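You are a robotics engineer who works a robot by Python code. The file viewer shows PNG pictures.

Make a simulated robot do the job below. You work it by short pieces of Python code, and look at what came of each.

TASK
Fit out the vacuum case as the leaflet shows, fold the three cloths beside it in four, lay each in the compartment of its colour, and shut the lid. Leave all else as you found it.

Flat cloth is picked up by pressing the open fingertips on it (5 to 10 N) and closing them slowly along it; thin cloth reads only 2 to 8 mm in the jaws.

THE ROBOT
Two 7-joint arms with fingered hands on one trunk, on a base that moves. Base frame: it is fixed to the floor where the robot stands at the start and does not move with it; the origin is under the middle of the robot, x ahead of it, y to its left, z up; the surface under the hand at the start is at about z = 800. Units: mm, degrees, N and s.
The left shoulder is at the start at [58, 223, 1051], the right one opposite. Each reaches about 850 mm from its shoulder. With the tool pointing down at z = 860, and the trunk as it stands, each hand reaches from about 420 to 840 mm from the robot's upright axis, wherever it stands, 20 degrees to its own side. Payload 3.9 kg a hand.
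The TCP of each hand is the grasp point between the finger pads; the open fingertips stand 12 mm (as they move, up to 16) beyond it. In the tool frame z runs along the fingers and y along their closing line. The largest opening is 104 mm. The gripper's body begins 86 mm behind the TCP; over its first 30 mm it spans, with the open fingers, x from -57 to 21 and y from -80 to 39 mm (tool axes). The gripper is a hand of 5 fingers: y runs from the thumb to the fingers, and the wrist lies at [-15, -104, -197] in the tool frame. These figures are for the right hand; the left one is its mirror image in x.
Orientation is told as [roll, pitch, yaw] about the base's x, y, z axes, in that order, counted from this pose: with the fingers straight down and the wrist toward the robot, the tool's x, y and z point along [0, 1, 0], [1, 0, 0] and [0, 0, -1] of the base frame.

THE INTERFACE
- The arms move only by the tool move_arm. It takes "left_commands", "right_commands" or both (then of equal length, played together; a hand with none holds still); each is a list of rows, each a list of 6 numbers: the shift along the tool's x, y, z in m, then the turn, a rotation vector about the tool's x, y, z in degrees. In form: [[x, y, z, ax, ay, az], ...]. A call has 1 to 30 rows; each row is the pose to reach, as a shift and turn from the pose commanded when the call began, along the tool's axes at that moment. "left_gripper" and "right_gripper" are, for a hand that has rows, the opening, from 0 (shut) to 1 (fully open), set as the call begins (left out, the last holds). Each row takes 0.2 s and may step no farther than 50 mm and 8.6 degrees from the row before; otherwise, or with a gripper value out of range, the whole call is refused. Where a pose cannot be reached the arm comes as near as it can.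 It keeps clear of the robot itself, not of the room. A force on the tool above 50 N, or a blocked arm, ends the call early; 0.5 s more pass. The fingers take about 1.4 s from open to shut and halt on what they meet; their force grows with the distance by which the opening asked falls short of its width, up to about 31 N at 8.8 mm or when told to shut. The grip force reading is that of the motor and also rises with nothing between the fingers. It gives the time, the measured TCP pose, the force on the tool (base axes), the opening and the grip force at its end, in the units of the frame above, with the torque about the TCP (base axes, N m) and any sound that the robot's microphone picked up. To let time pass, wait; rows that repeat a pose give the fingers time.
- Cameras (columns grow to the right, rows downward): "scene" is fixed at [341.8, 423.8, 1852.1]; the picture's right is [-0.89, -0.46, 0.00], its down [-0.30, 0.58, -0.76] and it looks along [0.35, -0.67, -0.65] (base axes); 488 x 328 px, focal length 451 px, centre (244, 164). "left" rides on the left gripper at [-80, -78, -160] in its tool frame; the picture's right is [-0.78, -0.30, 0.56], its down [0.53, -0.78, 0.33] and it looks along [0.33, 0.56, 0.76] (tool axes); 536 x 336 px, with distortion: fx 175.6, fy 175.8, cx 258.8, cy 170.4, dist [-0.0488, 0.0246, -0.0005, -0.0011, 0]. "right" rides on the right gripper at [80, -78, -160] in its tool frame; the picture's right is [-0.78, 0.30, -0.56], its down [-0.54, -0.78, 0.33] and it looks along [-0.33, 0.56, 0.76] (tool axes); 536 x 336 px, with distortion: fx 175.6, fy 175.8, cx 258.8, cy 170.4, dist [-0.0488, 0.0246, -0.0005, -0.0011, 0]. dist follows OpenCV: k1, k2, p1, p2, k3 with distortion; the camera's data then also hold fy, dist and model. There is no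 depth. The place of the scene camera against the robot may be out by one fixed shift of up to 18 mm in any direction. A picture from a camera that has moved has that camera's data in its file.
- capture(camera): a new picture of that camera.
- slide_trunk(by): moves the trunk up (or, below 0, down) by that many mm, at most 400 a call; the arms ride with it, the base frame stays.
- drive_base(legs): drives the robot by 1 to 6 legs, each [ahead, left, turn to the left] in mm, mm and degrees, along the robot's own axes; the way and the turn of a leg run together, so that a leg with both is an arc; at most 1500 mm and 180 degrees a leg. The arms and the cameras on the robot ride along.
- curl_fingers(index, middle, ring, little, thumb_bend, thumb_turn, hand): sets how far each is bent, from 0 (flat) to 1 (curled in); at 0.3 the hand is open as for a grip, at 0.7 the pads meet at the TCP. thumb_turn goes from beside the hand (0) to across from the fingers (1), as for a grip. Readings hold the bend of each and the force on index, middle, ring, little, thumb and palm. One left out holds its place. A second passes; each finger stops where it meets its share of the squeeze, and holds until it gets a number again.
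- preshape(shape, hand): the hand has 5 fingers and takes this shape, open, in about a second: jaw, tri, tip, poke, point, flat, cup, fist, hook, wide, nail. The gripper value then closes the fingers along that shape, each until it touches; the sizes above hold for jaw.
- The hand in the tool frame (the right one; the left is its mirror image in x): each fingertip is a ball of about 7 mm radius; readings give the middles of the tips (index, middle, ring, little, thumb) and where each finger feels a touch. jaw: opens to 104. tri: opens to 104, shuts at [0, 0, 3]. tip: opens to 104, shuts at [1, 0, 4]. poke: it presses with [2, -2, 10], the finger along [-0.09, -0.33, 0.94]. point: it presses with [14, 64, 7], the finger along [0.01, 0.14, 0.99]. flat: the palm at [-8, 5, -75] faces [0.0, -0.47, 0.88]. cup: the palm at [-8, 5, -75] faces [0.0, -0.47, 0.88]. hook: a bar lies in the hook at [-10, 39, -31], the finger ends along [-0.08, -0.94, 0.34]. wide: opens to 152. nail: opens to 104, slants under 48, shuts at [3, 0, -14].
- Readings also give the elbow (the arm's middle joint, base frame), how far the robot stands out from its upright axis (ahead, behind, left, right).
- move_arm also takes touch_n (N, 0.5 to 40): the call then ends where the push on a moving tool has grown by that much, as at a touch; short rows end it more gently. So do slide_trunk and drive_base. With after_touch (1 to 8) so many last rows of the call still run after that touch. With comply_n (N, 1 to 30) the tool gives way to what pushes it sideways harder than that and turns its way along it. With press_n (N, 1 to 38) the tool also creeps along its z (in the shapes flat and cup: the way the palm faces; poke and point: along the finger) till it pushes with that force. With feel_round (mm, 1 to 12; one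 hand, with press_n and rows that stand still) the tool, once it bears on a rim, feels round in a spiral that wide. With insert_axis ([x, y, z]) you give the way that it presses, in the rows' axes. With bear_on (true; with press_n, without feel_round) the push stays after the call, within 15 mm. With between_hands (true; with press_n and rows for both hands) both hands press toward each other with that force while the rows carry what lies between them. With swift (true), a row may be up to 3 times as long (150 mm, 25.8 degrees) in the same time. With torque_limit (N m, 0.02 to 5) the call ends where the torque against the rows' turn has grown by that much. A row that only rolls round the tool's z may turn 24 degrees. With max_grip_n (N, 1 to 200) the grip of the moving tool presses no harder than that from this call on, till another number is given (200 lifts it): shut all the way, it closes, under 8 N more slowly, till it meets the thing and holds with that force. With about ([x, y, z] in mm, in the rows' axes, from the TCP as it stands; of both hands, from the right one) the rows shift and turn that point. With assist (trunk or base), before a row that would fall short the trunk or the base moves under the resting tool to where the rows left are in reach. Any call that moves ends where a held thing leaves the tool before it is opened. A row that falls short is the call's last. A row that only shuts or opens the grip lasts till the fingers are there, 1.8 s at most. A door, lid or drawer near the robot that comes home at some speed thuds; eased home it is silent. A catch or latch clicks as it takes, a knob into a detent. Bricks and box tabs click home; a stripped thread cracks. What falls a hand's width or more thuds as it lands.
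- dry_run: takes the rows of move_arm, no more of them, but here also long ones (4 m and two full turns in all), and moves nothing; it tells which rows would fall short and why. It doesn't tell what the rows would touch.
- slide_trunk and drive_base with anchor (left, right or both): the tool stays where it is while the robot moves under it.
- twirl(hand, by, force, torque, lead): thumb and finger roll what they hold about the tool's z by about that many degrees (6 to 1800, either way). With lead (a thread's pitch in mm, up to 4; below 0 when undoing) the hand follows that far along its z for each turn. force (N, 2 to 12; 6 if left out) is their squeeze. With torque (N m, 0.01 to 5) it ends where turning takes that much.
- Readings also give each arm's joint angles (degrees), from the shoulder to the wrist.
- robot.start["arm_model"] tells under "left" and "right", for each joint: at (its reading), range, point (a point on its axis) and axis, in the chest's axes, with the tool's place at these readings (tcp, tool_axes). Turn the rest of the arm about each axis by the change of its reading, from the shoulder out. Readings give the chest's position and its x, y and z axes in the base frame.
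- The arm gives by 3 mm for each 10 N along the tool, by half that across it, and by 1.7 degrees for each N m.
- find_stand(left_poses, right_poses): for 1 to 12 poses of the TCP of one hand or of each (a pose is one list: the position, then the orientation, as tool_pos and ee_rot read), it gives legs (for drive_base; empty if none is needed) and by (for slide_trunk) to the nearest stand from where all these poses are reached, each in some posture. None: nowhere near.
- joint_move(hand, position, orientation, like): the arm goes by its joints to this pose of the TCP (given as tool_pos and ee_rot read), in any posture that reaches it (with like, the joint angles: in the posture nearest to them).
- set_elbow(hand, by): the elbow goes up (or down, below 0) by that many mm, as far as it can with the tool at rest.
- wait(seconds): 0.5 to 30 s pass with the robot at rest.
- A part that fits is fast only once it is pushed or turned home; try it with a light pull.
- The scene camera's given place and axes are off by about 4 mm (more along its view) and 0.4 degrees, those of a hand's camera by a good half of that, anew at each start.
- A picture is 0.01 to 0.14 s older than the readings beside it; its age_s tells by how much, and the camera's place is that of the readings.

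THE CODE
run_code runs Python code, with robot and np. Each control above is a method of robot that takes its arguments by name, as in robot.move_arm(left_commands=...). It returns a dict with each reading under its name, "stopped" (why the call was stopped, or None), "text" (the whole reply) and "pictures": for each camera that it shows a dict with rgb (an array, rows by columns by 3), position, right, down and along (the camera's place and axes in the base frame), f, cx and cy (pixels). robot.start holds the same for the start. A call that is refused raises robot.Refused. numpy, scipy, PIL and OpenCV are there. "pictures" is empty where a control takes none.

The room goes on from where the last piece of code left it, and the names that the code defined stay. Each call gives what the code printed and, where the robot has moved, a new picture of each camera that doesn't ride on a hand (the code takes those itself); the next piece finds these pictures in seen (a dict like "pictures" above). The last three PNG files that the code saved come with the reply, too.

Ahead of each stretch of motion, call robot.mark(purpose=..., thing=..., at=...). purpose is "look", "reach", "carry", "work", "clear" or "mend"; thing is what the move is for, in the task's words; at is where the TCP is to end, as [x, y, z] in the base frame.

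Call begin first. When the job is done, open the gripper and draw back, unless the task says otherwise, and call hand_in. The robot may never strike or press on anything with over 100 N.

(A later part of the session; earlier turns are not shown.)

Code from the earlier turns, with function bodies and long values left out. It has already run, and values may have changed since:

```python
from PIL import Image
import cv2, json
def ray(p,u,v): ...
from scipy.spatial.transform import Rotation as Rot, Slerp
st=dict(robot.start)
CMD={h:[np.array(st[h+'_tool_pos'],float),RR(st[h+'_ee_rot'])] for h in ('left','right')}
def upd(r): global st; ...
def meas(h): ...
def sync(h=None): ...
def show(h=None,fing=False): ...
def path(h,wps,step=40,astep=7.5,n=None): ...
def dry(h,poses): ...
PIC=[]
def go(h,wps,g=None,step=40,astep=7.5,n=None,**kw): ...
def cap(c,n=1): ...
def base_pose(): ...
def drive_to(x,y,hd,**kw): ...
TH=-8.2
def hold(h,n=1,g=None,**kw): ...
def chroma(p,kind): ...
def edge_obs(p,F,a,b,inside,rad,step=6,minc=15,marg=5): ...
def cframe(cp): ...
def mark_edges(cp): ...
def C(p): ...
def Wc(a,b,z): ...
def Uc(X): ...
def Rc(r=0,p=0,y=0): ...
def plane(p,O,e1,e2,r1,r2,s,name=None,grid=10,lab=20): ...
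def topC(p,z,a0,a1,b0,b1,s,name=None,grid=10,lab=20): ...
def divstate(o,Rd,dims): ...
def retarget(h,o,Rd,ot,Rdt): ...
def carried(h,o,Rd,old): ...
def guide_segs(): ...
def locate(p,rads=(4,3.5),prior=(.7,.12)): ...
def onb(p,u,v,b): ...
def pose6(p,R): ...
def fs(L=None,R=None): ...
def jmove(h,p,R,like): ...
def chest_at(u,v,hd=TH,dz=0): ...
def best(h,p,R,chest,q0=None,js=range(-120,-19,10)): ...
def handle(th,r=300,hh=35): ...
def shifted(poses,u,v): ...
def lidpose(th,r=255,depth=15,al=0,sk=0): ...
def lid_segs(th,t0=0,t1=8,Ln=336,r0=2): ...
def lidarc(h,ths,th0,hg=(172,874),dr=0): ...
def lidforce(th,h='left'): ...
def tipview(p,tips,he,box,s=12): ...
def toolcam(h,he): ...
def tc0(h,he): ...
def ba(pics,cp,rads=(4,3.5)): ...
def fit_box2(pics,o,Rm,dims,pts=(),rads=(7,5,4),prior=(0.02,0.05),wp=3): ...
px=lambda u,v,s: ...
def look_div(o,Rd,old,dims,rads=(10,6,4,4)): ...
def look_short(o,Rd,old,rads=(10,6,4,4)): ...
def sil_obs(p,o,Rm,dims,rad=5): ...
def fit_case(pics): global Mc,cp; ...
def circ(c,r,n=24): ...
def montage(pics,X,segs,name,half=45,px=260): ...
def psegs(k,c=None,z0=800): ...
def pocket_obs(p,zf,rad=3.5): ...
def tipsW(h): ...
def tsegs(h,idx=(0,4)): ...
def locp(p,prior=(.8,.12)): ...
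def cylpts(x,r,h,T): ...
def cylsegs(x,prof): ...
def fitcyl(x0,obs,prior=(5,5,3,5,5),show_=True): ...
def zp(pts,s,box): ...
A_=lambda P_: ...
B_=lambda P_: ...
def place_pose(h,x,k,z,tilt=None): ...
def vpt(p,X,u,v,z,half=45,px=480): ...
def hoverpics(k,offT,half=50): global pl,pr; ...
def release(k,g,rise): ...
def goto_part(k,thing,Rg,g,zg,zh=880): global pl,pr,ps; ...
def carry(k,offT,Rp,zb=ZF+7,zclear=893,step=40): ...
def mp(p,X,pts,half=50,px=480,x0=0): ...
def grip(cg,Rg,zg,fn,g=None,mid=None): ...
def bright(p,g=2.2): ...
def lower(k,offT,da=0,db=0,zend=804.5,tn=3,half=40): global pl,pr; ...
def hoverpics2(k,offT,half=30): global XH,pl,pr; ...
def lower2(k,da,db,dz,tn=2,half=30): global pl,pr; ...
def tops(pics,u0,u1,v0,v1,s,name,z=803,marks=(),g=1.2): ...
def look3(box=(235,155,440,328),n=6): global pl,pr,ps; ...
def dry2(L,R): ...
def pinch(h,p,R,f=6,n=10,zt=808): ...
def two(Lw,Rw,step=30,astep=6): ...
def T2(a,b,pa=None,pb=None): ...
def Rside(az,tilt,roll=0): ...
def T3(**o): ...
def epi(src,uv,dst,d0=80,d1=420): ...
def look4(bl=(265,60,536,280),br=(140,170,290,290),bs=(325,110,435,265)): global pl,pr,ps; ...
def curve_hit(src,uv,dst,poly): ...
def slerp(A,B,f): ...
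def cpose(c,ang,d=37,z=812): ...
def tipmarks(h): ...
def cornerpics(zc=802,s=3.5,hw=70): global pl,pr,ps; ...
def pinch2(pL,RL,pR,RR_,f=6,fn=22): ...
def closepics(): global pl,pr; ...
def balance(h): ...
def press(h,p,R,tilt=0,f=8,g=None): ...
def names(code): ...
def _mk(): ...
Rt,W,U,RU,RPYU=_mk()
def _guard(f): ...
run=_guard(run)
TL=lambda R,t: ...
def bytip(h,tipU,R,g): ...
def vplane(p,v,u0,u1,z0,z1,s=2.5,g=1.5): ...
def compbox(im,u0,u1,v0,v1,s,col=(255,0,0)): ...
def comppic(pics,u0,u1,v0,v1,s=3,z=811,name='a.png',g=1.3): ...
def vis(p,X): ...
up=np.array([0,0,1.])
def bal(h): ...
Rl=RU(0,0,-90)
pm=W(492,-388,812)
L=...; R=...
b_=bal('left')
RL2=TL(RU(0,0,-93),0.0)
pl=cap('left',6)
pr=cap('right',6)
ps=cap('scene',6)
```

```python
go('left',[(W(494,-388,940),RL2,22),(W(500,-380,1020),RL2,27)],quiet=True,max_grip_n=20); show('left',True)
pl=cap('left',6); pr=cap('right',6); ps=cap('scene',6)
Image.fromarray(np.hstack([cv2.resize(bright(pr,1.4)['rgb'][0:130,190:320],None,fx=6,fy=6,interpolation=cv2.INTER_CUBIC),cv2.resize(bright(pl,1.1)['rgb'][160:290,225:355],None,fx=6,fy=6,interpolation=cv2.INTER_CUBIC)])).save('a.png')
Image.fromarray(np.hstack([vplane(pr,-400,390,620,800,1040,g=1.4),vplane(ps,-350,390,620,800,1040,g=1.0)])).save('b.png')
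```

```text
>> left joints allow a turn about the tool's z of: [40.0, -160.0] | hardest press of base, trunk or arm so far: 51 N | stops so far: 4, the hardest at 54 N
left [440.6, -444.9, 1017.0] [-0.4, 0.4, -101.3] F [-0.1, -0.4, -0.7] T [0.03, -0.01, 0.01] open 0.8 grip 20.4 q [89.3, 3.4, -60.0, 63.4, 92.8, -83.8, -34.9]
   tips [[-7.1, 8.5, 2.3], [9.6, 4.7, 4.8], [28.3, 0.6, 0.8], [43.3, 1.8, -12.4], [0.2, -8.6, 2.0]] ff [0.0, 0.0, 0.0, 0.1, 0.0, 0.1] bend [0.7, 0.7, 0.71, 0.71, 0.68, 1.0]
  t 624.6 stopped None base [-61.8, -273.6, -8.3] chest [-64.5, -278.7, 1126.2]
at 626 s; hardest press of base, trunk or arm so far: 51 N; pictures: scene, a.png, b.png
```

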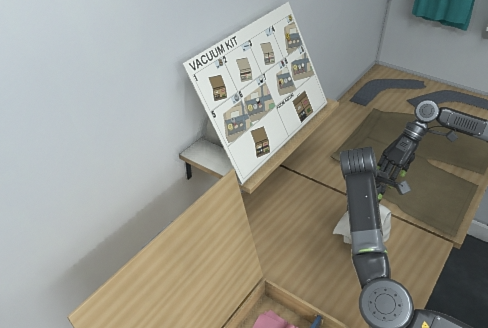

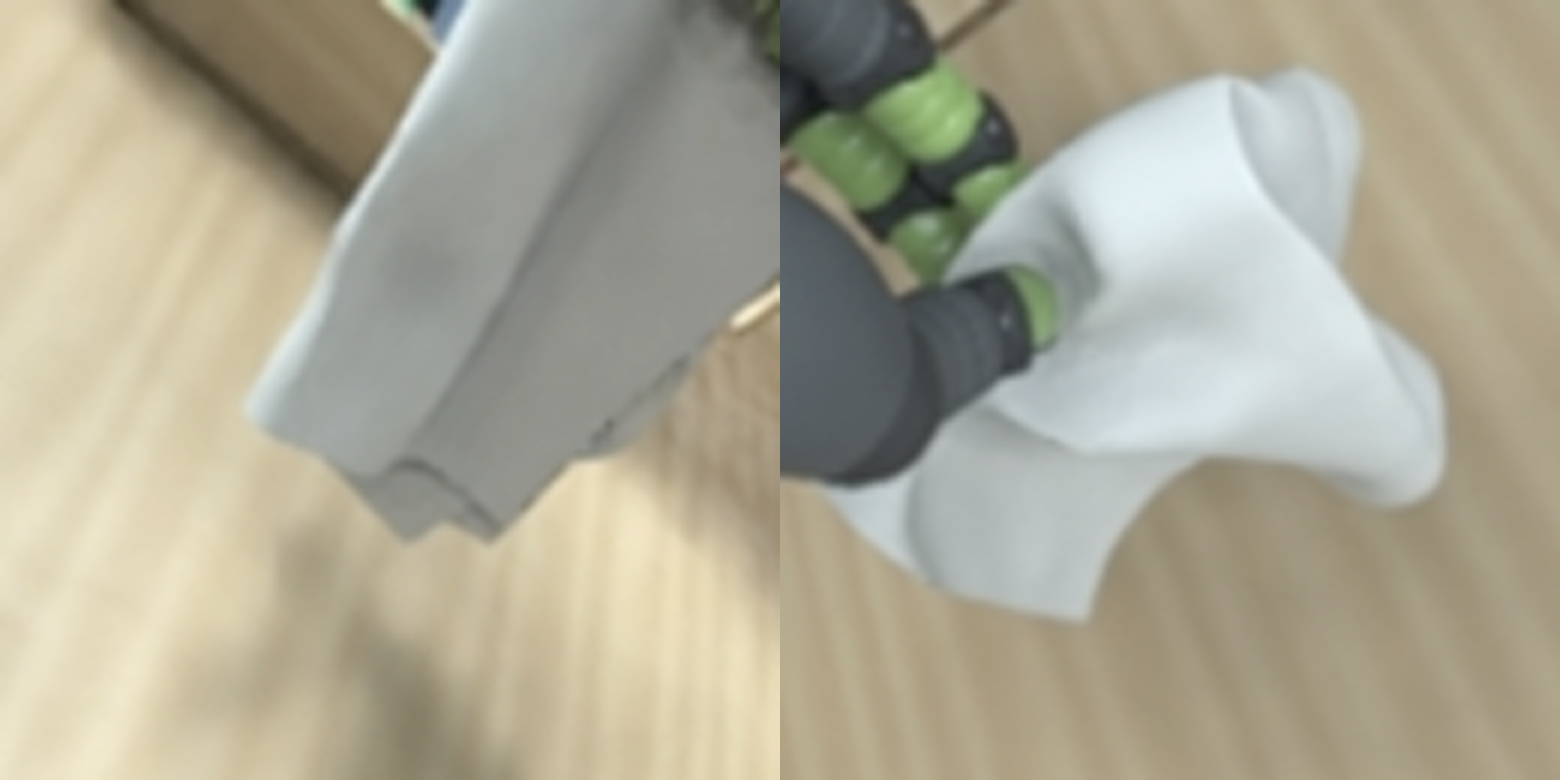

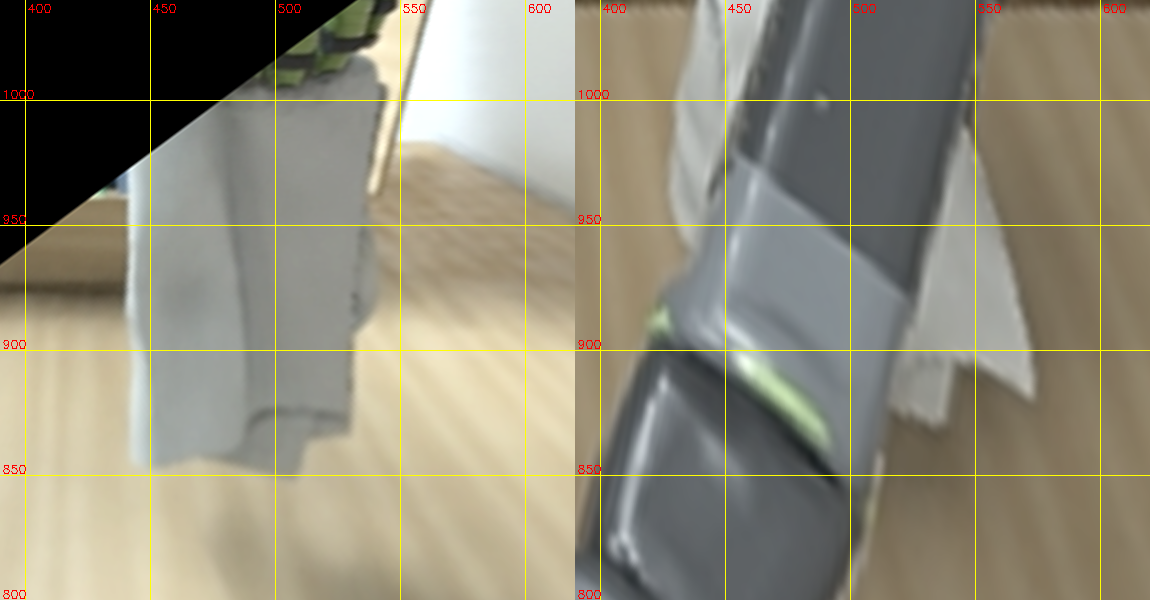

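```python
for i,p in enumerate(PIC):
    if p['cam']!='scene' and p['t']<175: print(i,p['cam'][0],round(p['t'],1),U(p['tool'][0]).round(),RPYU(p['tool'][1]))
```

```text
0 r 3.2 [ 668. -468. 1302.] [ 18.1 -24.9 -29.8]
2 l 3.2 [ 520.  345. 1218.] [-0.1  0.1  8.2]
3 l 5.5 [ 413.  141. 1220.] [0.  0.1 0. ]
4 r 5.5 [ 448. -684. 1302.] [ 18.1 -24.9 -38. ]
5 r 8.4 [ 649. -439.  966.] [ 41.9  -2.1 -15.7]
6 r 11.7 [ 520. -392.  889.] [ 0.1 -0.2  0.1]
7 r 14.8 [ 520. -390.  812.] [ 0.  -0.7 -0.1]
8 r 17.5 [ 520. -389.  812.] [ 0.1 -0.6 -0.1]
9 r 19.3 [ 520. -389.  812.] [-0.  -1.   0.1]
10 r 20.6 [ 520. -390.  829.] [-0.1 -1.   0.1]
11 r 21.7 [ 519. -390.  847.] [-0.1 -1.   0. ]
12 r 27.3 [ 429. -111. 1008.] [ -0.1 -61.9   0.2]
13 l 27.3 [ 475.  -45. 1067.] [-1.8 28.  -3.7]
14 r 36.9 [ 429. -302. 1037.] [ 12. -28.   8.]
15 l 36.9 [481. 135. 945.] [ 0.1 -0.1 -0.1]
16 l 38.1 [484. 133. 921.] [-1.1 -2.6 -7.5]
17 r 38.1 [ 429. -302. 1037.] [ 12. -28.   8.]
18 l 40.5 [485. 132. 909.] [-2.  -2.5 -7.9]
19 r 40.5 [ 429. -302. 1036.] [ 12. -28.   8.]
20 l 41.4 [485. 135. 909.] [-1.9 -2.6 -8. ]
21 l 43.0 [484. 133. 904.] [-1.2 -2.5 -8.5]
22 l 43.9 [483. 134. 907.] [-1.2 -2.5 -6.9]
23 l 45.0 [485. 133. 906.] [-0.8  1.6 -5.8]
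24 l 46.7 [486. 131. 891.] [-0.7  1.8 -6. ]
25 l 47.6 [487. 131. 890.] [-0.9  1.7 -6.4]
26 l 48.4 [488. 132. 893.] [-0.9  1.8 -7.8]
27 l 49.7 [487. 133. 900.] [-3.4  1.5 -7.4]
28 l 51.1 [487. 132. 889.] [-4.1  1.6 -7.5]
29 l 53.9 [487. 133. 851.] [-3.6  0.8 -7.7]
30 l 58.4 [ 502.  110. 1148.] [ -0.1 -14.1   0.2]
31 r 64.6 [ 271. -441. 1029.] [ 0.  -0.1 10.1]
32 l 68.6 [ 717.   97. 1263.] [ -0.  -19.8   0.2]
33 l 74.2 [ 721.  372. 1124.] [-90.2  14.9   0.2]
34 r 74.2 [ 511. -228. 1030.] [-0.   0.2  9.9]
36 r 84.5 [ 510. -229. 1031.] [-0.1  0.   9.9]
37 r 87.6 [709. -72. 880.] [-0.3 -0.2 49.9]
38 r 91.1 [715. -66. 823.] [-0.1 -0.1 49.9]
39 r 102.2 [784.  66. 902.] [-0.1  0.4  3.5]
40 r 106.3 [834.  81. 826.] [ 0.4 -0.  -3.1]
41 r 113.6 [830.  79. 844.] [ 0.3  0.  -2.9]
42 r 118.8 [ 503. -361.  970.] [ 0.3 -5.4 -0.1]
43 l 127.8 [ 598.  332. 1112.] [-34.6   4.5 -10.1]
44 r 134.3 [ 472.   -3. 1025.] [  0.2 -80.3  -0.2]
45 l 134.3 [ 493.   54. 1091.] [-0.1 10.2 -1.3]
46 l 143.2 [524.  95. 946.] [  0.   -0.4 -97.4]
47 r 143.2 [ 452. -279.  975.] [ 0.2 -0.3 40. ]
48 l 145.3 [520.  99. 926.] [  -7.3   -4.3 -100.5]
49 r 145.3 [ 452. -279.  975.] [ 0.3 -0.3 39.9]
50 l 146.7 [518.  98. 920.] [ -5.7  -3.  -98.1]
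51 r 146.7 [ 452. -280.  975.] [ 0.3 -0.3 39.9]
52 l 148.9 [520.  99. 904.] [ -6.2  -2.9 -98. ]
53 l 149.8 [521.  99. 908.] [ -6.1  -2.9 -98.3]
54 l 150.9 [520.  99. 916.] [ -3.5  -2.5 -98.3]
55 r 150.9 [ 452. -279.  975.] [ 0.2 -0.2 40. ]
56 l 152.6 [521.  97. 907.] [ -3.7  -2.5 -98.3]
57 l 153.6 [524.  97. 916.] [ -3.5  -2.8 -99.5]
58 l 155.3 [523.  97. 909.] [ -3.2  -2.7 -99.5]
59 l 156.3 [520.  97. 909.] [ -3.4  -2.8 -99.5]
60 l 158.7 [521.  98. 893.] [ -5.9  -2.2 -99.3]
61 l 159.9 [522.  97. 897.] [ -7.9  -2.6 -99. ]
62 l 161.0 [521.  99. 897.] [ -7.7  -2.6 -98.6]
63 l 162.0 [521.  98. 891.] [ -8.6  -2.6 -98.5]
64 l 165.3 [524.  97. 850.] [ -9.8  -1.8 -98.6]
65 l 170.6 [544. 425. 976.] [-10.3   0.5 -55. ]
66 r 170.6 [ 452. -279.  975.] [ 0.1 -0.3 39.9]
69 l 170.6 [544. 425. 976.] [-10.3   0.5 -55. ]
70 r 170.6 [ 452. -279.  975.] [ 0.1 -0.3 39.9]
71 r 173.4 [ 381. -313.  855.] [ 0.  -0.2 44.8]
at 626 s; hardest press of base, trunk or arm so far: 51 N; pictures: none, as the robot has not moved
```

```python
ims=[]
for i in(32,33,34,36):
    p=PIC[i]; ims.append(cv2.resize(bright(p,1.2)['rgb'],None,fx=1.7,fy=1.7,interpolation=cv2.INTER_CUBIC))
Image.fromarray(np.vstack([np.hstack(ims[:2]),np.hstack(ims[2:])])).save('a.png')
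print([(i,round(p['t'],1)) for i,p in enumerate(PIC) if p['cam']=='scene' and p['t']<175])
Image.fromarray(cv2.resize(PIC[35]['rgb'],None,fx=2.5,fy=2.5,interpolation=cv2.INTER_CUBIC)).save('b.png')
print(U(handle(0)),U(handle(12)),U(handle(105)))
```

```text
[(1, 3.2), (35, 84.5), (67, 170.6), (68, 170.6), (72, 173.4)]
[353.54852542  98.4957665  909.        ] [367.38100031  98.5610524  970.60867327] [ 764.99706016  100.43770289 1154.71908131]
at 626 s; hardest press of base, trunk or arm so far: 51 N; pictures: a.png, b.png
```

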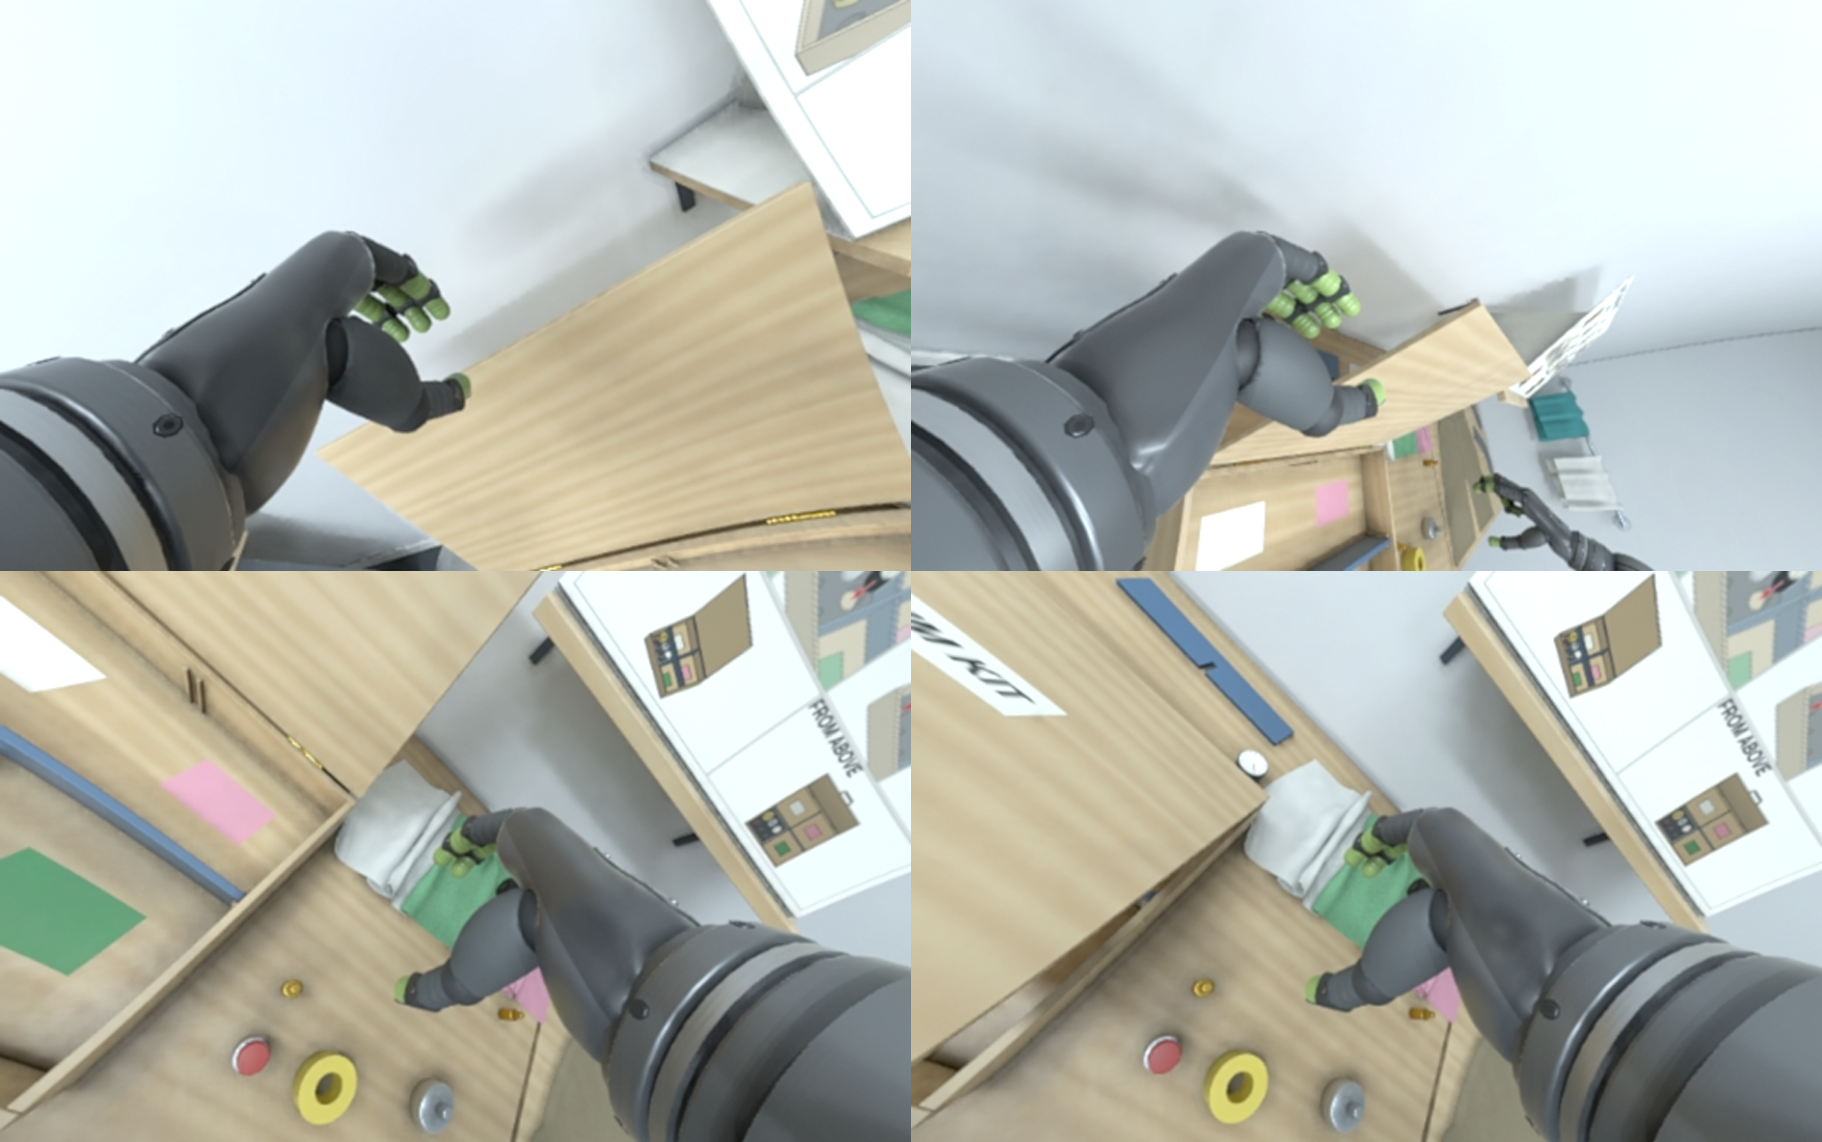

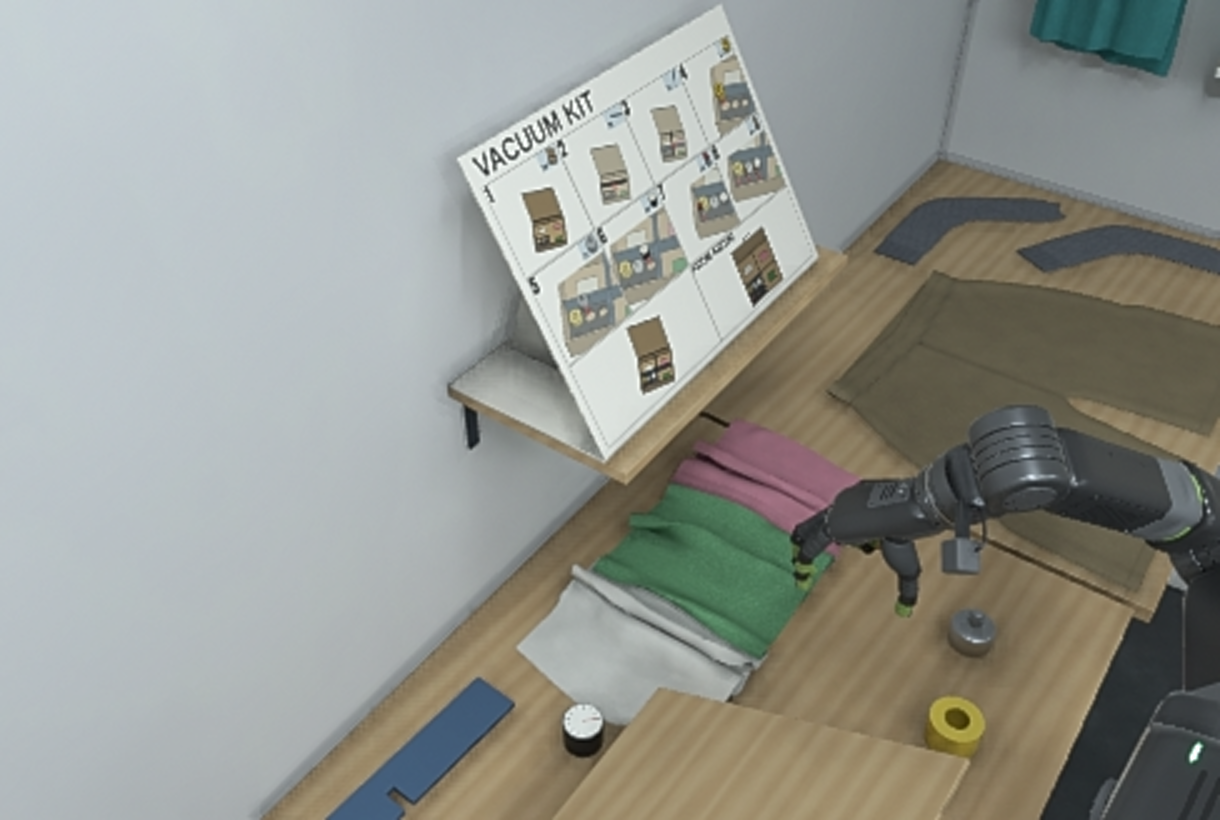

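```python
T={'w1':('left',W(555,60,1000),Rl),'w2':('left',W(560,275,835),Rl)}
for th in(105,75,45,25,14): T['L%d'%th]=('left',*lidpose(th,260))
p,R_=lidpose(105,260); T['Lpre']=('left',p-R_[:,2]*65,R_)
p,R_=lidpose(14,260); T['Lout']=('left',p-R_[:,2]*60,R_)
for th in(14,0): T['R%d'%th]=('right',handle(th),RU(0,0,0))
T['Rup']=('right',handle(14)+up*60,RU(0,0,0))
def best2(h,p,R,ch):
    o=[best(h,p,R,ch,q0=q0,js=range(-140,1,20)) for q0 in([100,40,0,80,60,-80,40],[70,50,0,90,20,-30,0],[70,50,0,90,110,-80,-60])]
    return max(o,key=lambda a:a[0])
for b in[(0,85),(20,60),(40,85),(20,0)]:
    ch=chest_at(*b); print(b,{k:best2(h,p,R,ch)[0] for k,(h,p,R) in T.items()})
```

```text
(0, 85) {'w1': 39, 'w2': 44, 'L105': 29, 'L75': 54, 'L45': 29, 'L25': 48, 'L14': 35, 'Lpre': -999, 'Lout': 26, 'R14': 19, 'R0': 16, 'Rup': 23}
(20, 60) {'w1': 43, 'w2': 44, 'L105': 37, 'L75': 50, 'L45': 30, 'L25': 44, 'L14': 32, 'Lpre': -999, 'Lout': 22, 'R14': 20, 'R0': 17, 'Rup': 24}
(40, 85) {'w1': 44, 'w2': 47, 'L105': 49, 'L75': 51, 'L45': 29, 'L25': 45, 'L14': 36, 'Lpre': 38, 'Lout': 27, 'R14': 14, 'R0': 11, 'Rup': 17}
(20, 0) {'w1': 41, 'w2': 40, 'L105': 7, 'L75': 42, 'L45': 27, 'L25': 35, 'L14': 22, 'Lpre': -999, 'Lout': 12, 'R14': 20, 'R0': 18, 'Rup': 21}
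at 626 s; hardest press of base, trunk or arm so far: 51 N; pictures: none, as the robot has not moved
```

```python
for th in(14,0): T['R%d'%th]=('right',handle(th),TL(RU(0,0,0),14))
T['Rup']=('right',handle(14)+up*60,TL(RU(0,0,0),14))
p,R_=lidpose(105,260); T['Lpre']=('left',p-R_[:,2]*50,R_)
for b in[(25,85),(40,85)]:
    ch=chest_at(*b); print(b,{k:best2(h,p,R,ch) for k,(h,p,R) in T.items() if k in('Lpre','R14','R0','Rup','L14','L45')})
```

```text
(25, 85) {'L45': (29, array([  80.,   76., -100.,  102., -135.,  -58.,  -91.])), 'L14': (35, array([ 10.,  49., -20.,  88.,  -1.,  80.,  85.])), 'Lpre': (33, array([ 77.,  26.,   0.,  35.,  85., -80.,  34.])), 'R14': (24, array([ 122.,   15., -100.,  120.,   89.,  -80.,  104.])), 'R0': (20, array([ 131.,    5., -120.,  124.,   85.,  -59.,  117.])), 'Rup': (28, array([ 133.,   16., -100.,  116.,  100.,  -79.,   98.]))}
(40, 85) {'L45': (29, array([  79.,   79., -100.,  105., -135.,  -58.,  -92.])), 'L14': (36, array([  7.,  51., -20.,  91.,   1.,  79.,  83.])), 'Lpre': (42, array([ 74.,  34., -20.,  44., 105., -72.,  38.])), 'R14': (22, array([ 146.,    6., -120.,  122.,  104.,  -54.,  104.])), 'R0': (17, array([ 108.,   13., -100.,  127.,   75.,  -86.,  115.])), 'Rup': (26, array([ 134.,   15., -100.,  118.,  102.,  -78.,  100.]))}
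at 626 s; hardest press of base, trunk or arm so far: 51 N; pictures: none, as the robot has not moved
```

```python
p,R_=lidpose(105,260)
seq=[(W(555,60,1010),Rl),(W(560,275,840),Rl),(W(550,270,930),Rl),(W(560,400,1050),slerp(Rl,R_,0.45) if False else Rot.from_rotvec(Rot.from_matrix(R_@Rl.T).as_rotvec()*0.5).as_matrix()@Rl),(p-R_[:,2]*60,R_),(p,R_)]+[lidpose(th,260) for th in(95,85,75,65,55,45,35,25,14)]
p,R_=lidpose(14,260); seq.append((p-R_[:,2]*55,R_))
for b in[(40,85),(90,85)]:
    print(b,dry('left',[(W(440,-300,1045),Rl)]+shifted(seq,*b))[:900])
```

```text
(40, 85) every row is in reach
left fingertips at the last pose, as now bent (base frame): [[328.0, -52.0, 949.0], [344.0, -56.0, 942.0], [360.0, -54.0, 934.0], [377.0, -43.0, 932.0], [331.0, -51.0, 931.0]]
(90, 85) every row is in reach
left fingertips at the last pose, as now bent (base frame): [[279.0, -45.0, 949.0], [294.0, -49.0, 942.0], [311.0, -47.0, 934.0], [327.0, -37.0, 932.0], [282.0, -44.0, 931.0]]
at 626 s; hardest press of base, trunk or arm so far: 51 N; pictures: scene
```

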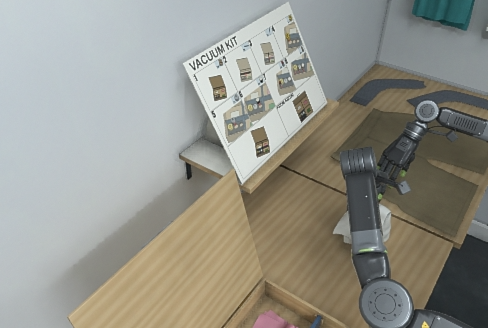

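```python
robot.mark(purpose='carry',thing='white cloth',at=list(map(float,W(558,272,836))))
L,R=two([(W(487,-355,1048),Rl,20)],[(W(450,-615,985),RU(0,0,50))],astep=7)
run(L=L,R=R,quiet=True); assert st['stopped'] is None
b=W(40,85,0); drive_to(b[0],b[1],TH); assert st['stopped'] is None
print(U(np.r_[base_pose()[:2],0]),U(CMD['left'][0]),U(CMD['right'][0])); show('left',True)
pl=cap('left',6); pr=cap('right',6); ps=cap('scene',6)
Image.fromarray(np.vstack([cv2.resize(bright(p,1.1)['rgb'],None,fx=2,fy=2,interpolation=cv2.INTER_CUBIC) for p in(pl,pr)])).save('c.png')
```

```text
>> left joints allow a turn about the tool's z of: [50.0, -160.0] | right joints allow a turn about the tool's z of: [190.0, -150.0] | hardest press of base, trunk or arm so far: 51 N | stops so far: 4, the hardest at 54 N
left [543.7, -67.6, 1044.1] [-0.2, 0.5, -98.0] F [0.3, -0.2, -1.0] T [0.0, 0.05, -0.03] open 0.8 grip 20.1 q [90.4, 8.1, -58.5, 71.3, 92.9, -85.5, -27.9]
right [470.1, -319.6, 983.9] [-0.2, 0.1, 41.9] F [-0.4, 0.3, 0.1] T [-0.04, 0.0, -0.01] open 57.9 grip 0.2 q [87.4, 74.4, -70.0, 101.4, 105.1, -69.0, -24.5]
  t 630.4 stopped None base [54.6, 76.4, -8.0] chest [47.8, 74.1, 1127.1]
[43.14493167 83.40644382  0.        ] [ 547.78305266   10.63847805 1044.1       ] [ 510.87801336 -249.28262166  983.9       ]
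left [543.7, -67.6, 1044.1] [-0.2, 0.5, -98.0] F [0.3, -0.2, -1.0] T [0.0, 0.05, -0.03] open 0.8 grip 20.1 q [90.4, 8.1, -58.5, 71.3, 92.9, -85.5, -27.9]
   tips [[-7.1, 8.5, 2.3], [9.6, 4.7, 4.8], [28.3, 0.6, 0.8], [43.3, 1.8, -12.4], [0.2, -8.6, 2.0]] ff [0.0, 0.0, 0.0, 0.0, 0.0, 0.0] bend [0.7, 0.7, 0.71, 0.71, 0.68, 1.0]
  t 630.4 stopped None base [54.6, 76.4, -8.0] chest [47.8, 74.1, 1127.1]
at 632 s; hardest press of base, trunk or arm so far: 51 N; pictures: scene, c.png
```

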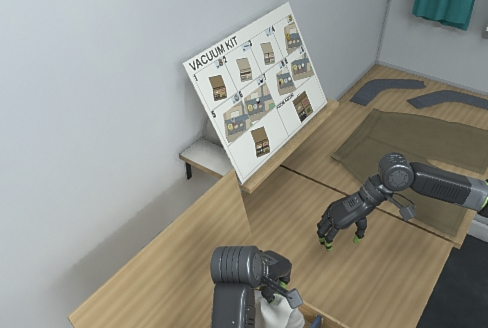

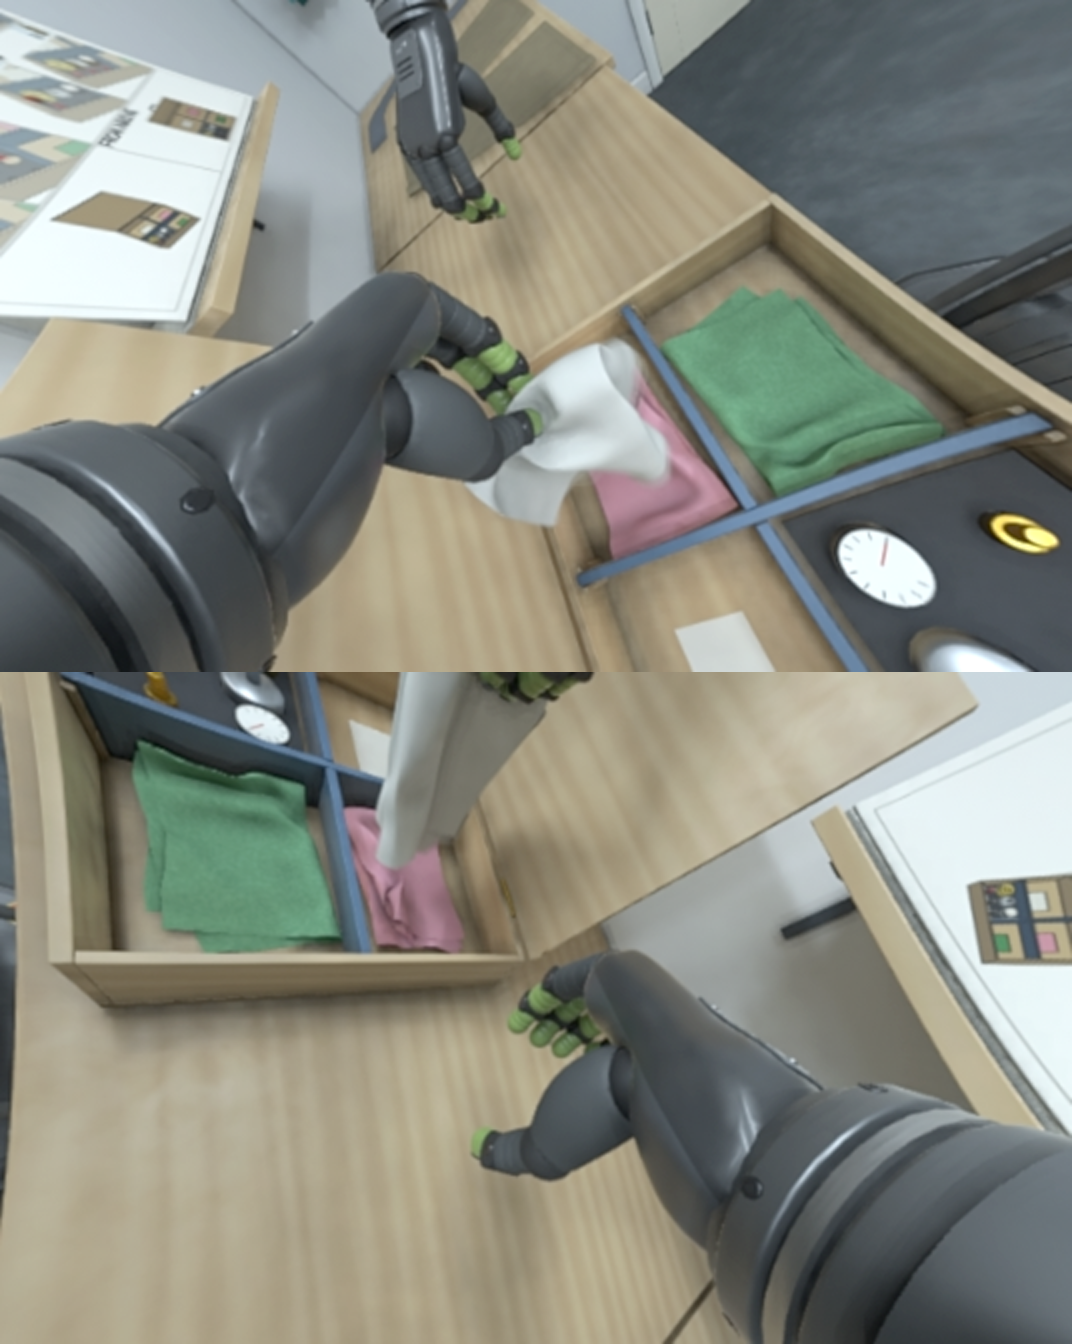

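```python
go('left',[(W(553,70,1018),TL(Rl,-28),16)],astep=6,quiet=True); show('left',True); print(U(np.array(st['left_elbow'])))
pl=cap('left',6); pr=cap('right',6); ps=cap('scene',6)
Image.fromarray(np.vstack([cv2.resize(bright(p,1.1)['rgb'],None,fx=2,fy=2,interpolation=cv2.INTER_CUBIC) for p in(pl,pr)])).save('c.png')
```

```text
>> left joints allow a turn about the tool's z of: [120.0, -210.0] | hardest press of base, trunk or arm so far: 51 N | stops so far: 4, the hardest at 54 N
left [556.8, -10.3, 1017.6] [0.2, -28.1, -98.1] F [0.7, 0.2, 0.4] T [0.0, -0.01, 0.0] open 0.1 grip 19.8 q [68.6, 23.4, -42.7, 84.6, 103.2, -71.3, -42.6]
   tips [[-6.6, 7.8, 3.8], [11.6, 5.0, 5.0], [28.3, 0.6, 0.8], [42.9, 0.9, -12.3], [-0.6, -8.2, 2.5]] ff [0.0, 0.0, 0.1, 0.0, 0.0, 0.0] bend [0.7, 0.7, 0.71, 0.72, 0.69, 1.0]
  t 634.0 stopped None base [54.6, 76.4, -8.0] chest [48.5, 75.8, 1125.9]
[ 355.50004004  421.61508694 1000.1       ]
at 635 s; hardest press of base, trunk or arm so far: 51 N; pictures: scene, c.png
```

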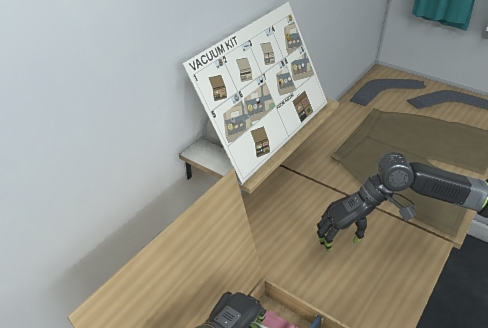

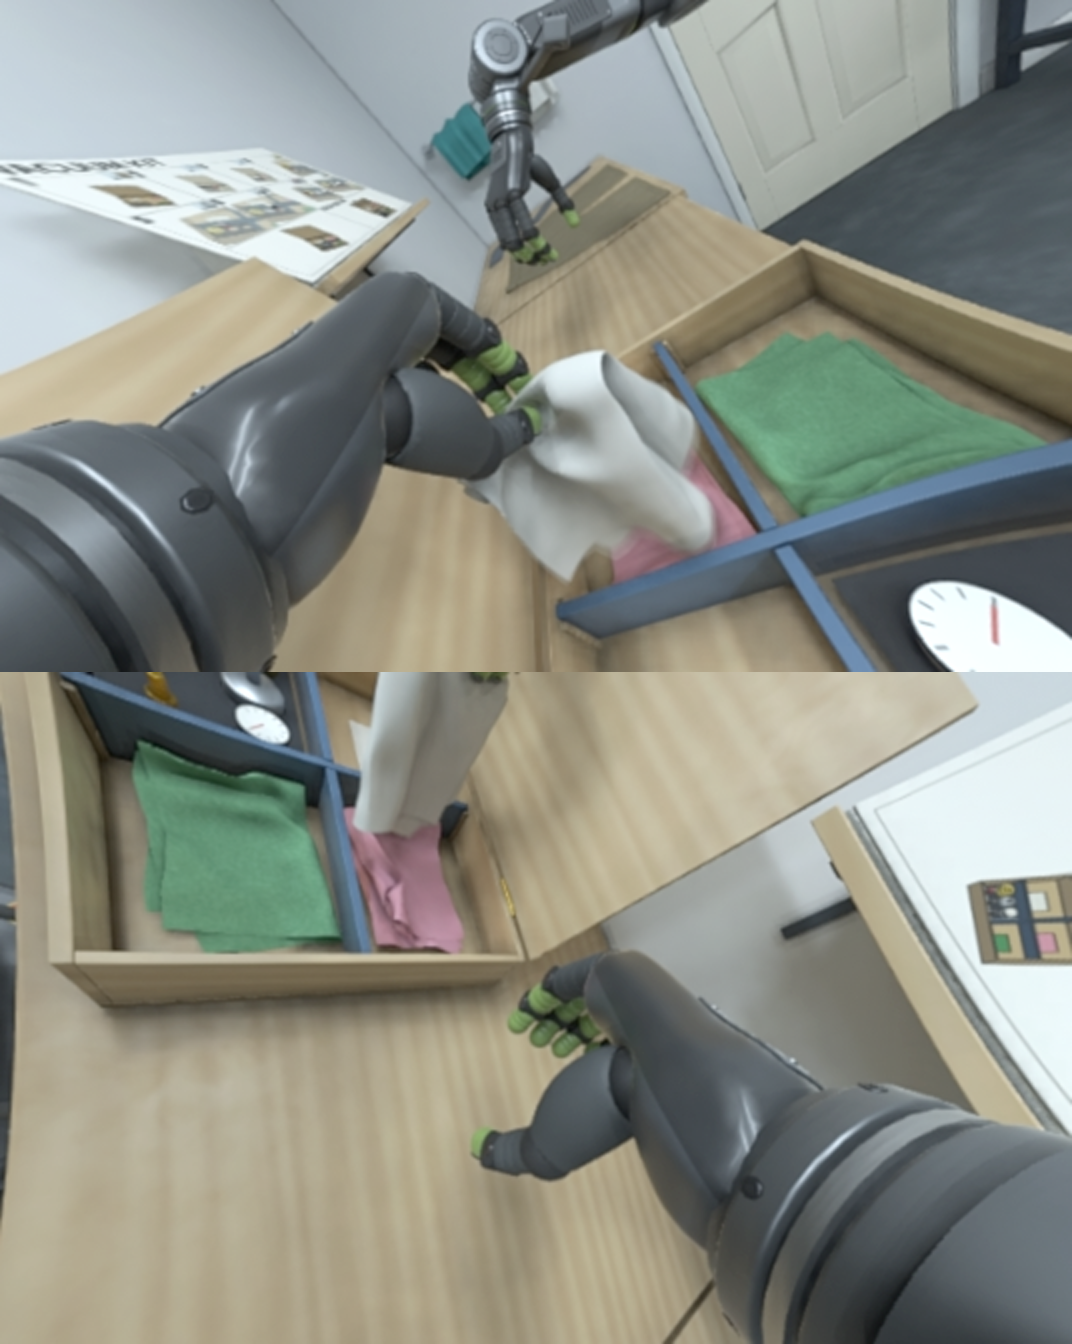

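```python
def onsphere(p,uv,c,r):
    q=C(p); d=ray(q,*uv); d=d/np.linalg.norm(d); o=q['position']; b=(c-o)@d; D=r*r-(np.linalg.norm(c-o)**2-b*b)
    return U(o+d*(b+np.sqrt(max(D,0)))).round()
c=meas('left')[0]
for uv in[(352,273),(285,291),(343,230),(233,245)]:
    print(uv,[onsphere(pl,uv,c,r) for r in(150,170)])
print(T3(l=(341,234),r=(178,78)))
Image.fromarray(cv2.resize(bright(pl,1.1)['rgb'][160:310,220:380],None,fx=6,fy=6,interpolation=cv2.INTER_CUBIC)).save('a.png')
```

```text
(352, 273) [array([522.,  94., 873.]), array([527.,  84., 850.])]
(285, 291) [array([616.,  92., 883.]), array([627.,  83., 865.])]
(343, 230) [array([508.,  39., 878.]), array([511.,  25., 859.])]
(233, 245) [array([673.,  24., 941.]), array([686.,  12., 929.])]
(array([509.,  31., 857.]), array([8.2, 8.2]))
at 635 s; hardest press of base, trunk or arm so far: 51 N; pictures: a.png
```

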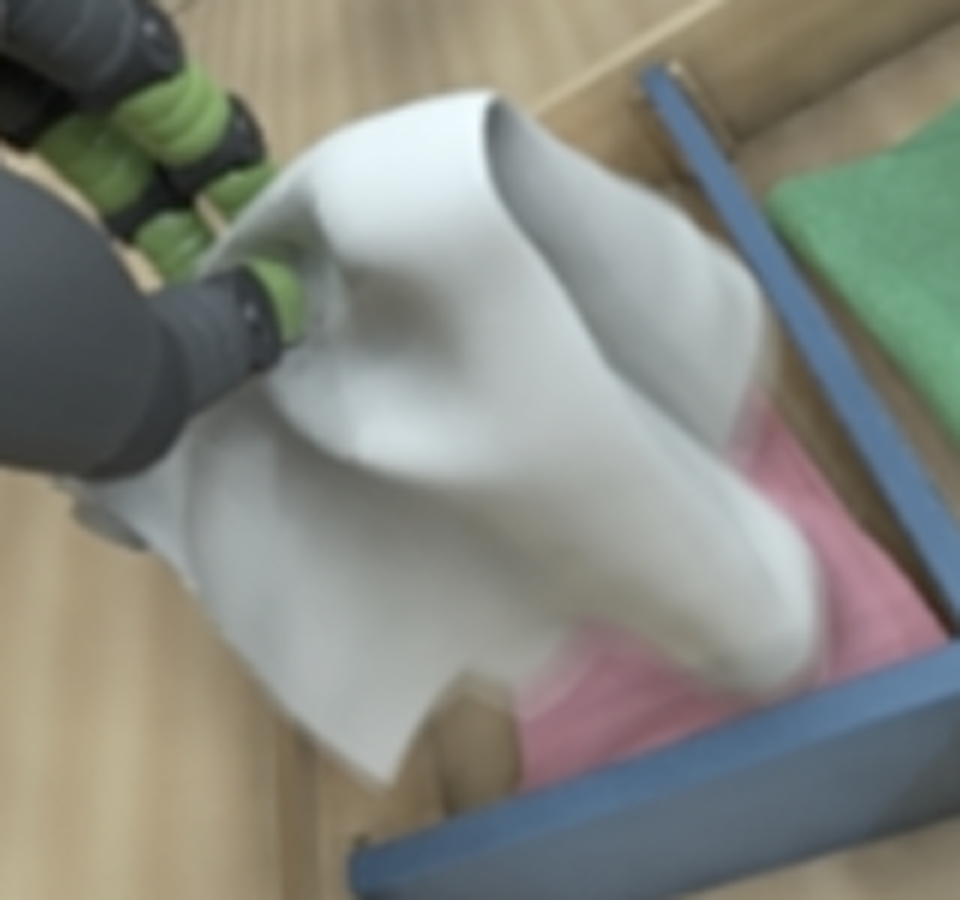

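```python
wp=[(W(554,68,996),TL(Rl,-28),12),(W(554,110,984),TL(Rl,-28),14),(W(554,165,952),TL(Rl,-24),16),(W(554,212,915),TL(Rl,-16),16),(W(555,245,888),TL(Rl,-8),14)]
P=path('left',wp,astep=6); print(len(P),dry('left',P)[:100])
run(L=P,quiet=True); show('left',True); print(U(np.array(st['left_elbow'])))
pl=cap('left',6); pr=cap('right',6); ps=cap('scene',6)
Image.fromarray(np.vstack([cv2.resize(bright(p,1.1)['rgb'],None,fx=2,fy=2,interpolation=cv2.INTER_CUBIC) for p in(pl,pr)])).save('c.png')
comppic([pl],470,670,80,340,3.5,z=811,g=1.1)
```

```text
18 every row is in reach
left fingertips at the last pose, as now bent (base frame): [[577.0, 156.0, 88
  >> left joints allow a turn about the tool's z of: [120.0, -210.0] | hardest press of base, trunk or arm so far: 51 N | stops so far: 4, the hardest at 54 N
left [585.5, 163.6, 888.2] [0.3, -7.8, -98.4] F [-0.4, -0.2, -0.3] T [0.03, -0.04, 0.01] open 0.1 grip 20.2 q [61.7, 38.8, -44.8, 81.9, 99.2, -83.4, -58.2]
   tips [[-6.6, 7.8, 3.8], [11.6, 5.0, 5.0], [28.3, 0.6, 0.8], [42.9, 0.9, -12.3], [0.7, -9.1, 3.4]] ff [0.0, 0.1, 0.0, 0.0, 0.0, 0.0] bend [0.7, 0.7, 0.71, 0.72, 0.69, 1.0]
  t 639.7 stopped None base [54.6, 76.4, -8.0] chest [47.1, 75.3, 1125.9]
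[305.2736463 497.4264276 990.1      ]
at 640 s; hardest press of base, trunk or arm so far: 51 N; pictures: scene, c.png, a.png
```

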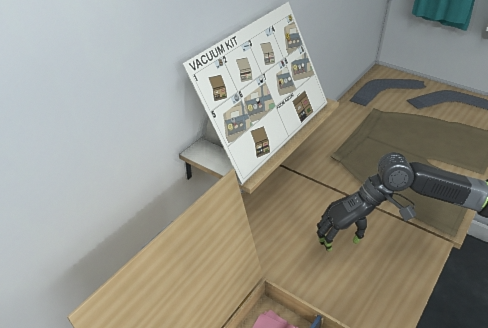

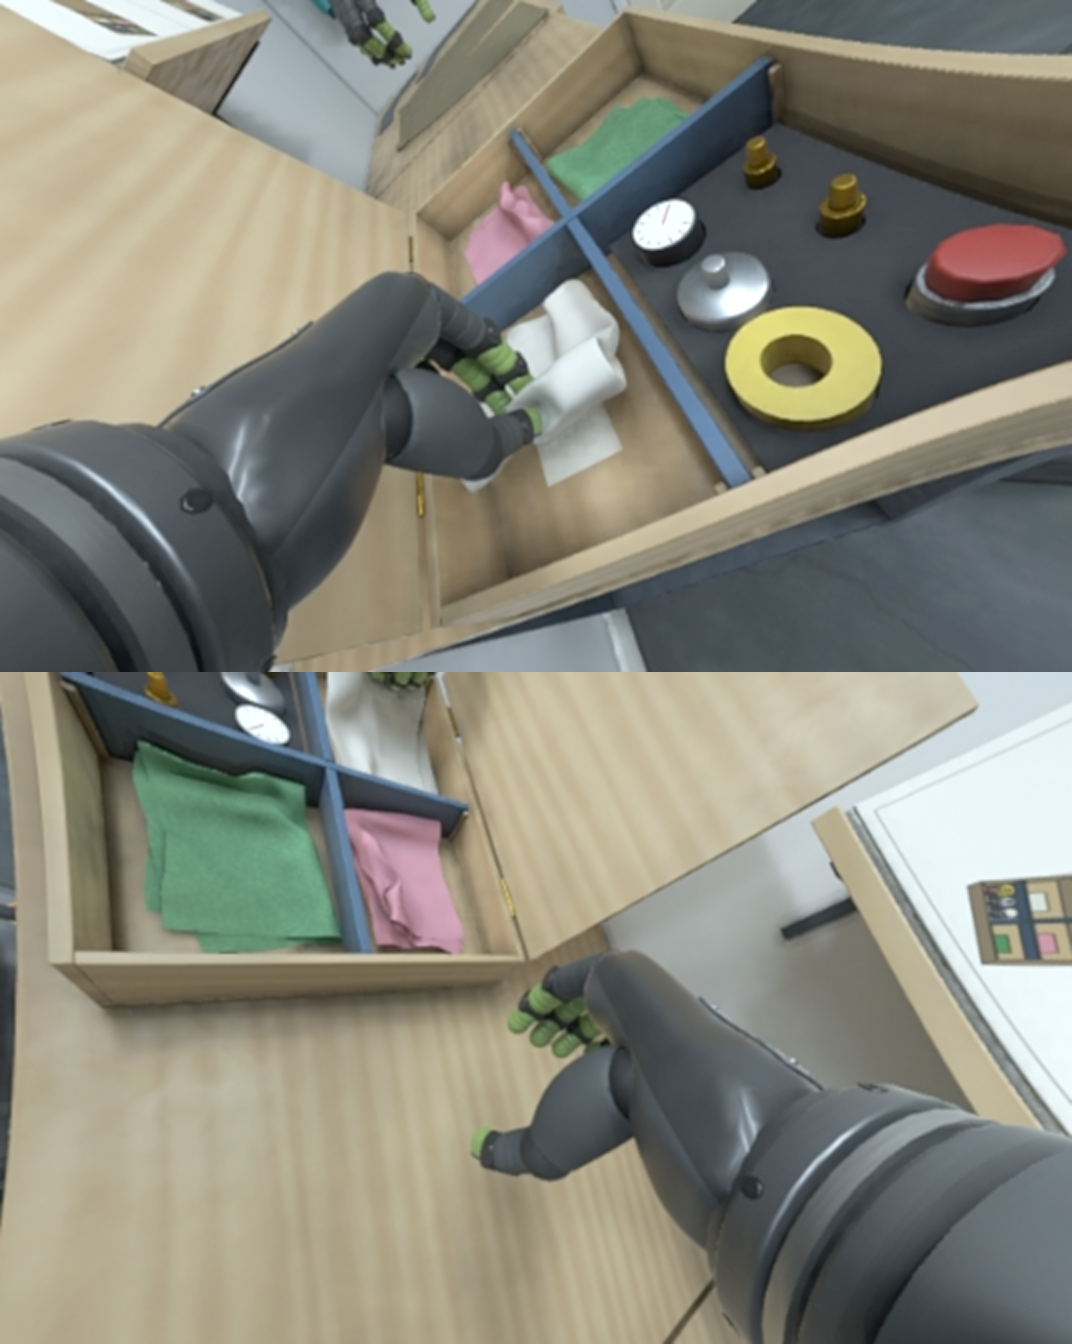

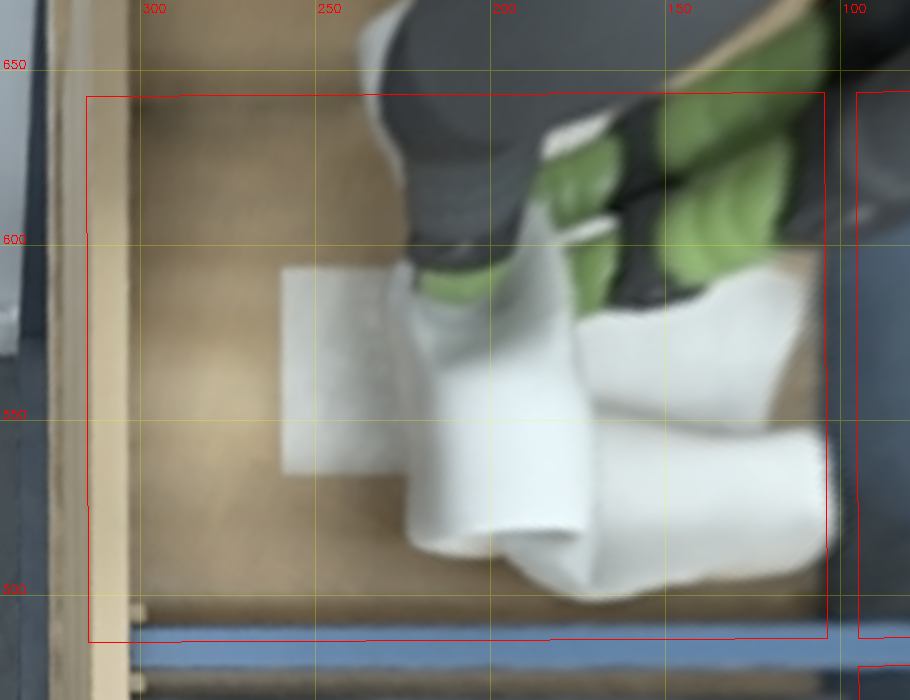

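```python
go('left',[(W(558,272,866),TL(Rl,0),12),(W(560,280,850),TL(Rl,6),9),(W(560,276,838),TL(Rl,7),8)],touch_n=4,quiet=True); show('left',True)
pl=cap('left',6); pr=cap('right',6)
comppic([pl],470,670,80,340,3.5,z=813,g=1.1)
Image.fromarray(cv2.resize(bright(pl,1.2)['rgb'][90:260,200:370],None,fx=5,fy=5,interpolation=cv2.INTER_CUBIC)).save('b.png')
```

```text
>> left joints allow a turn about the tool's z of: [120.0, -130.0] | hardest press of base, trunk or arm so far: 51 N | stops so far: 4, the hardest at 54 N
left [593.3, 193.3, 839.6] [0.0, 7.3, -98.3] F [-0.1, -0.2, 0.0] T [-0.02, -0.02, -0.02] open 0.1 grip 20.0 q [64.2, 38.6, -53.2, 80.4, 88.9, -84.9, -57.1]
   tips [[-5.8, 8.3, 2.6], [11.6, 5.0, 5.0], [28.3, 0.6, 0.8], [42.9, 0.9, -12.3], [0.7, -9.1, 3.4]] ff [0.0, 0.0, 0.0, 0.1, 0.0, 0.0] bend [0.7, 0.7, 0.71, 0.72, 0.69, 1.0]
  t 642.7 stopped None base [54.6, 76.4, -8.0] chest [47.2, 75.2, 1125.9]
at 643 s; hardest press of base, trunk or arm so far: 51 N; pictures: scene, a.png, b.png
```

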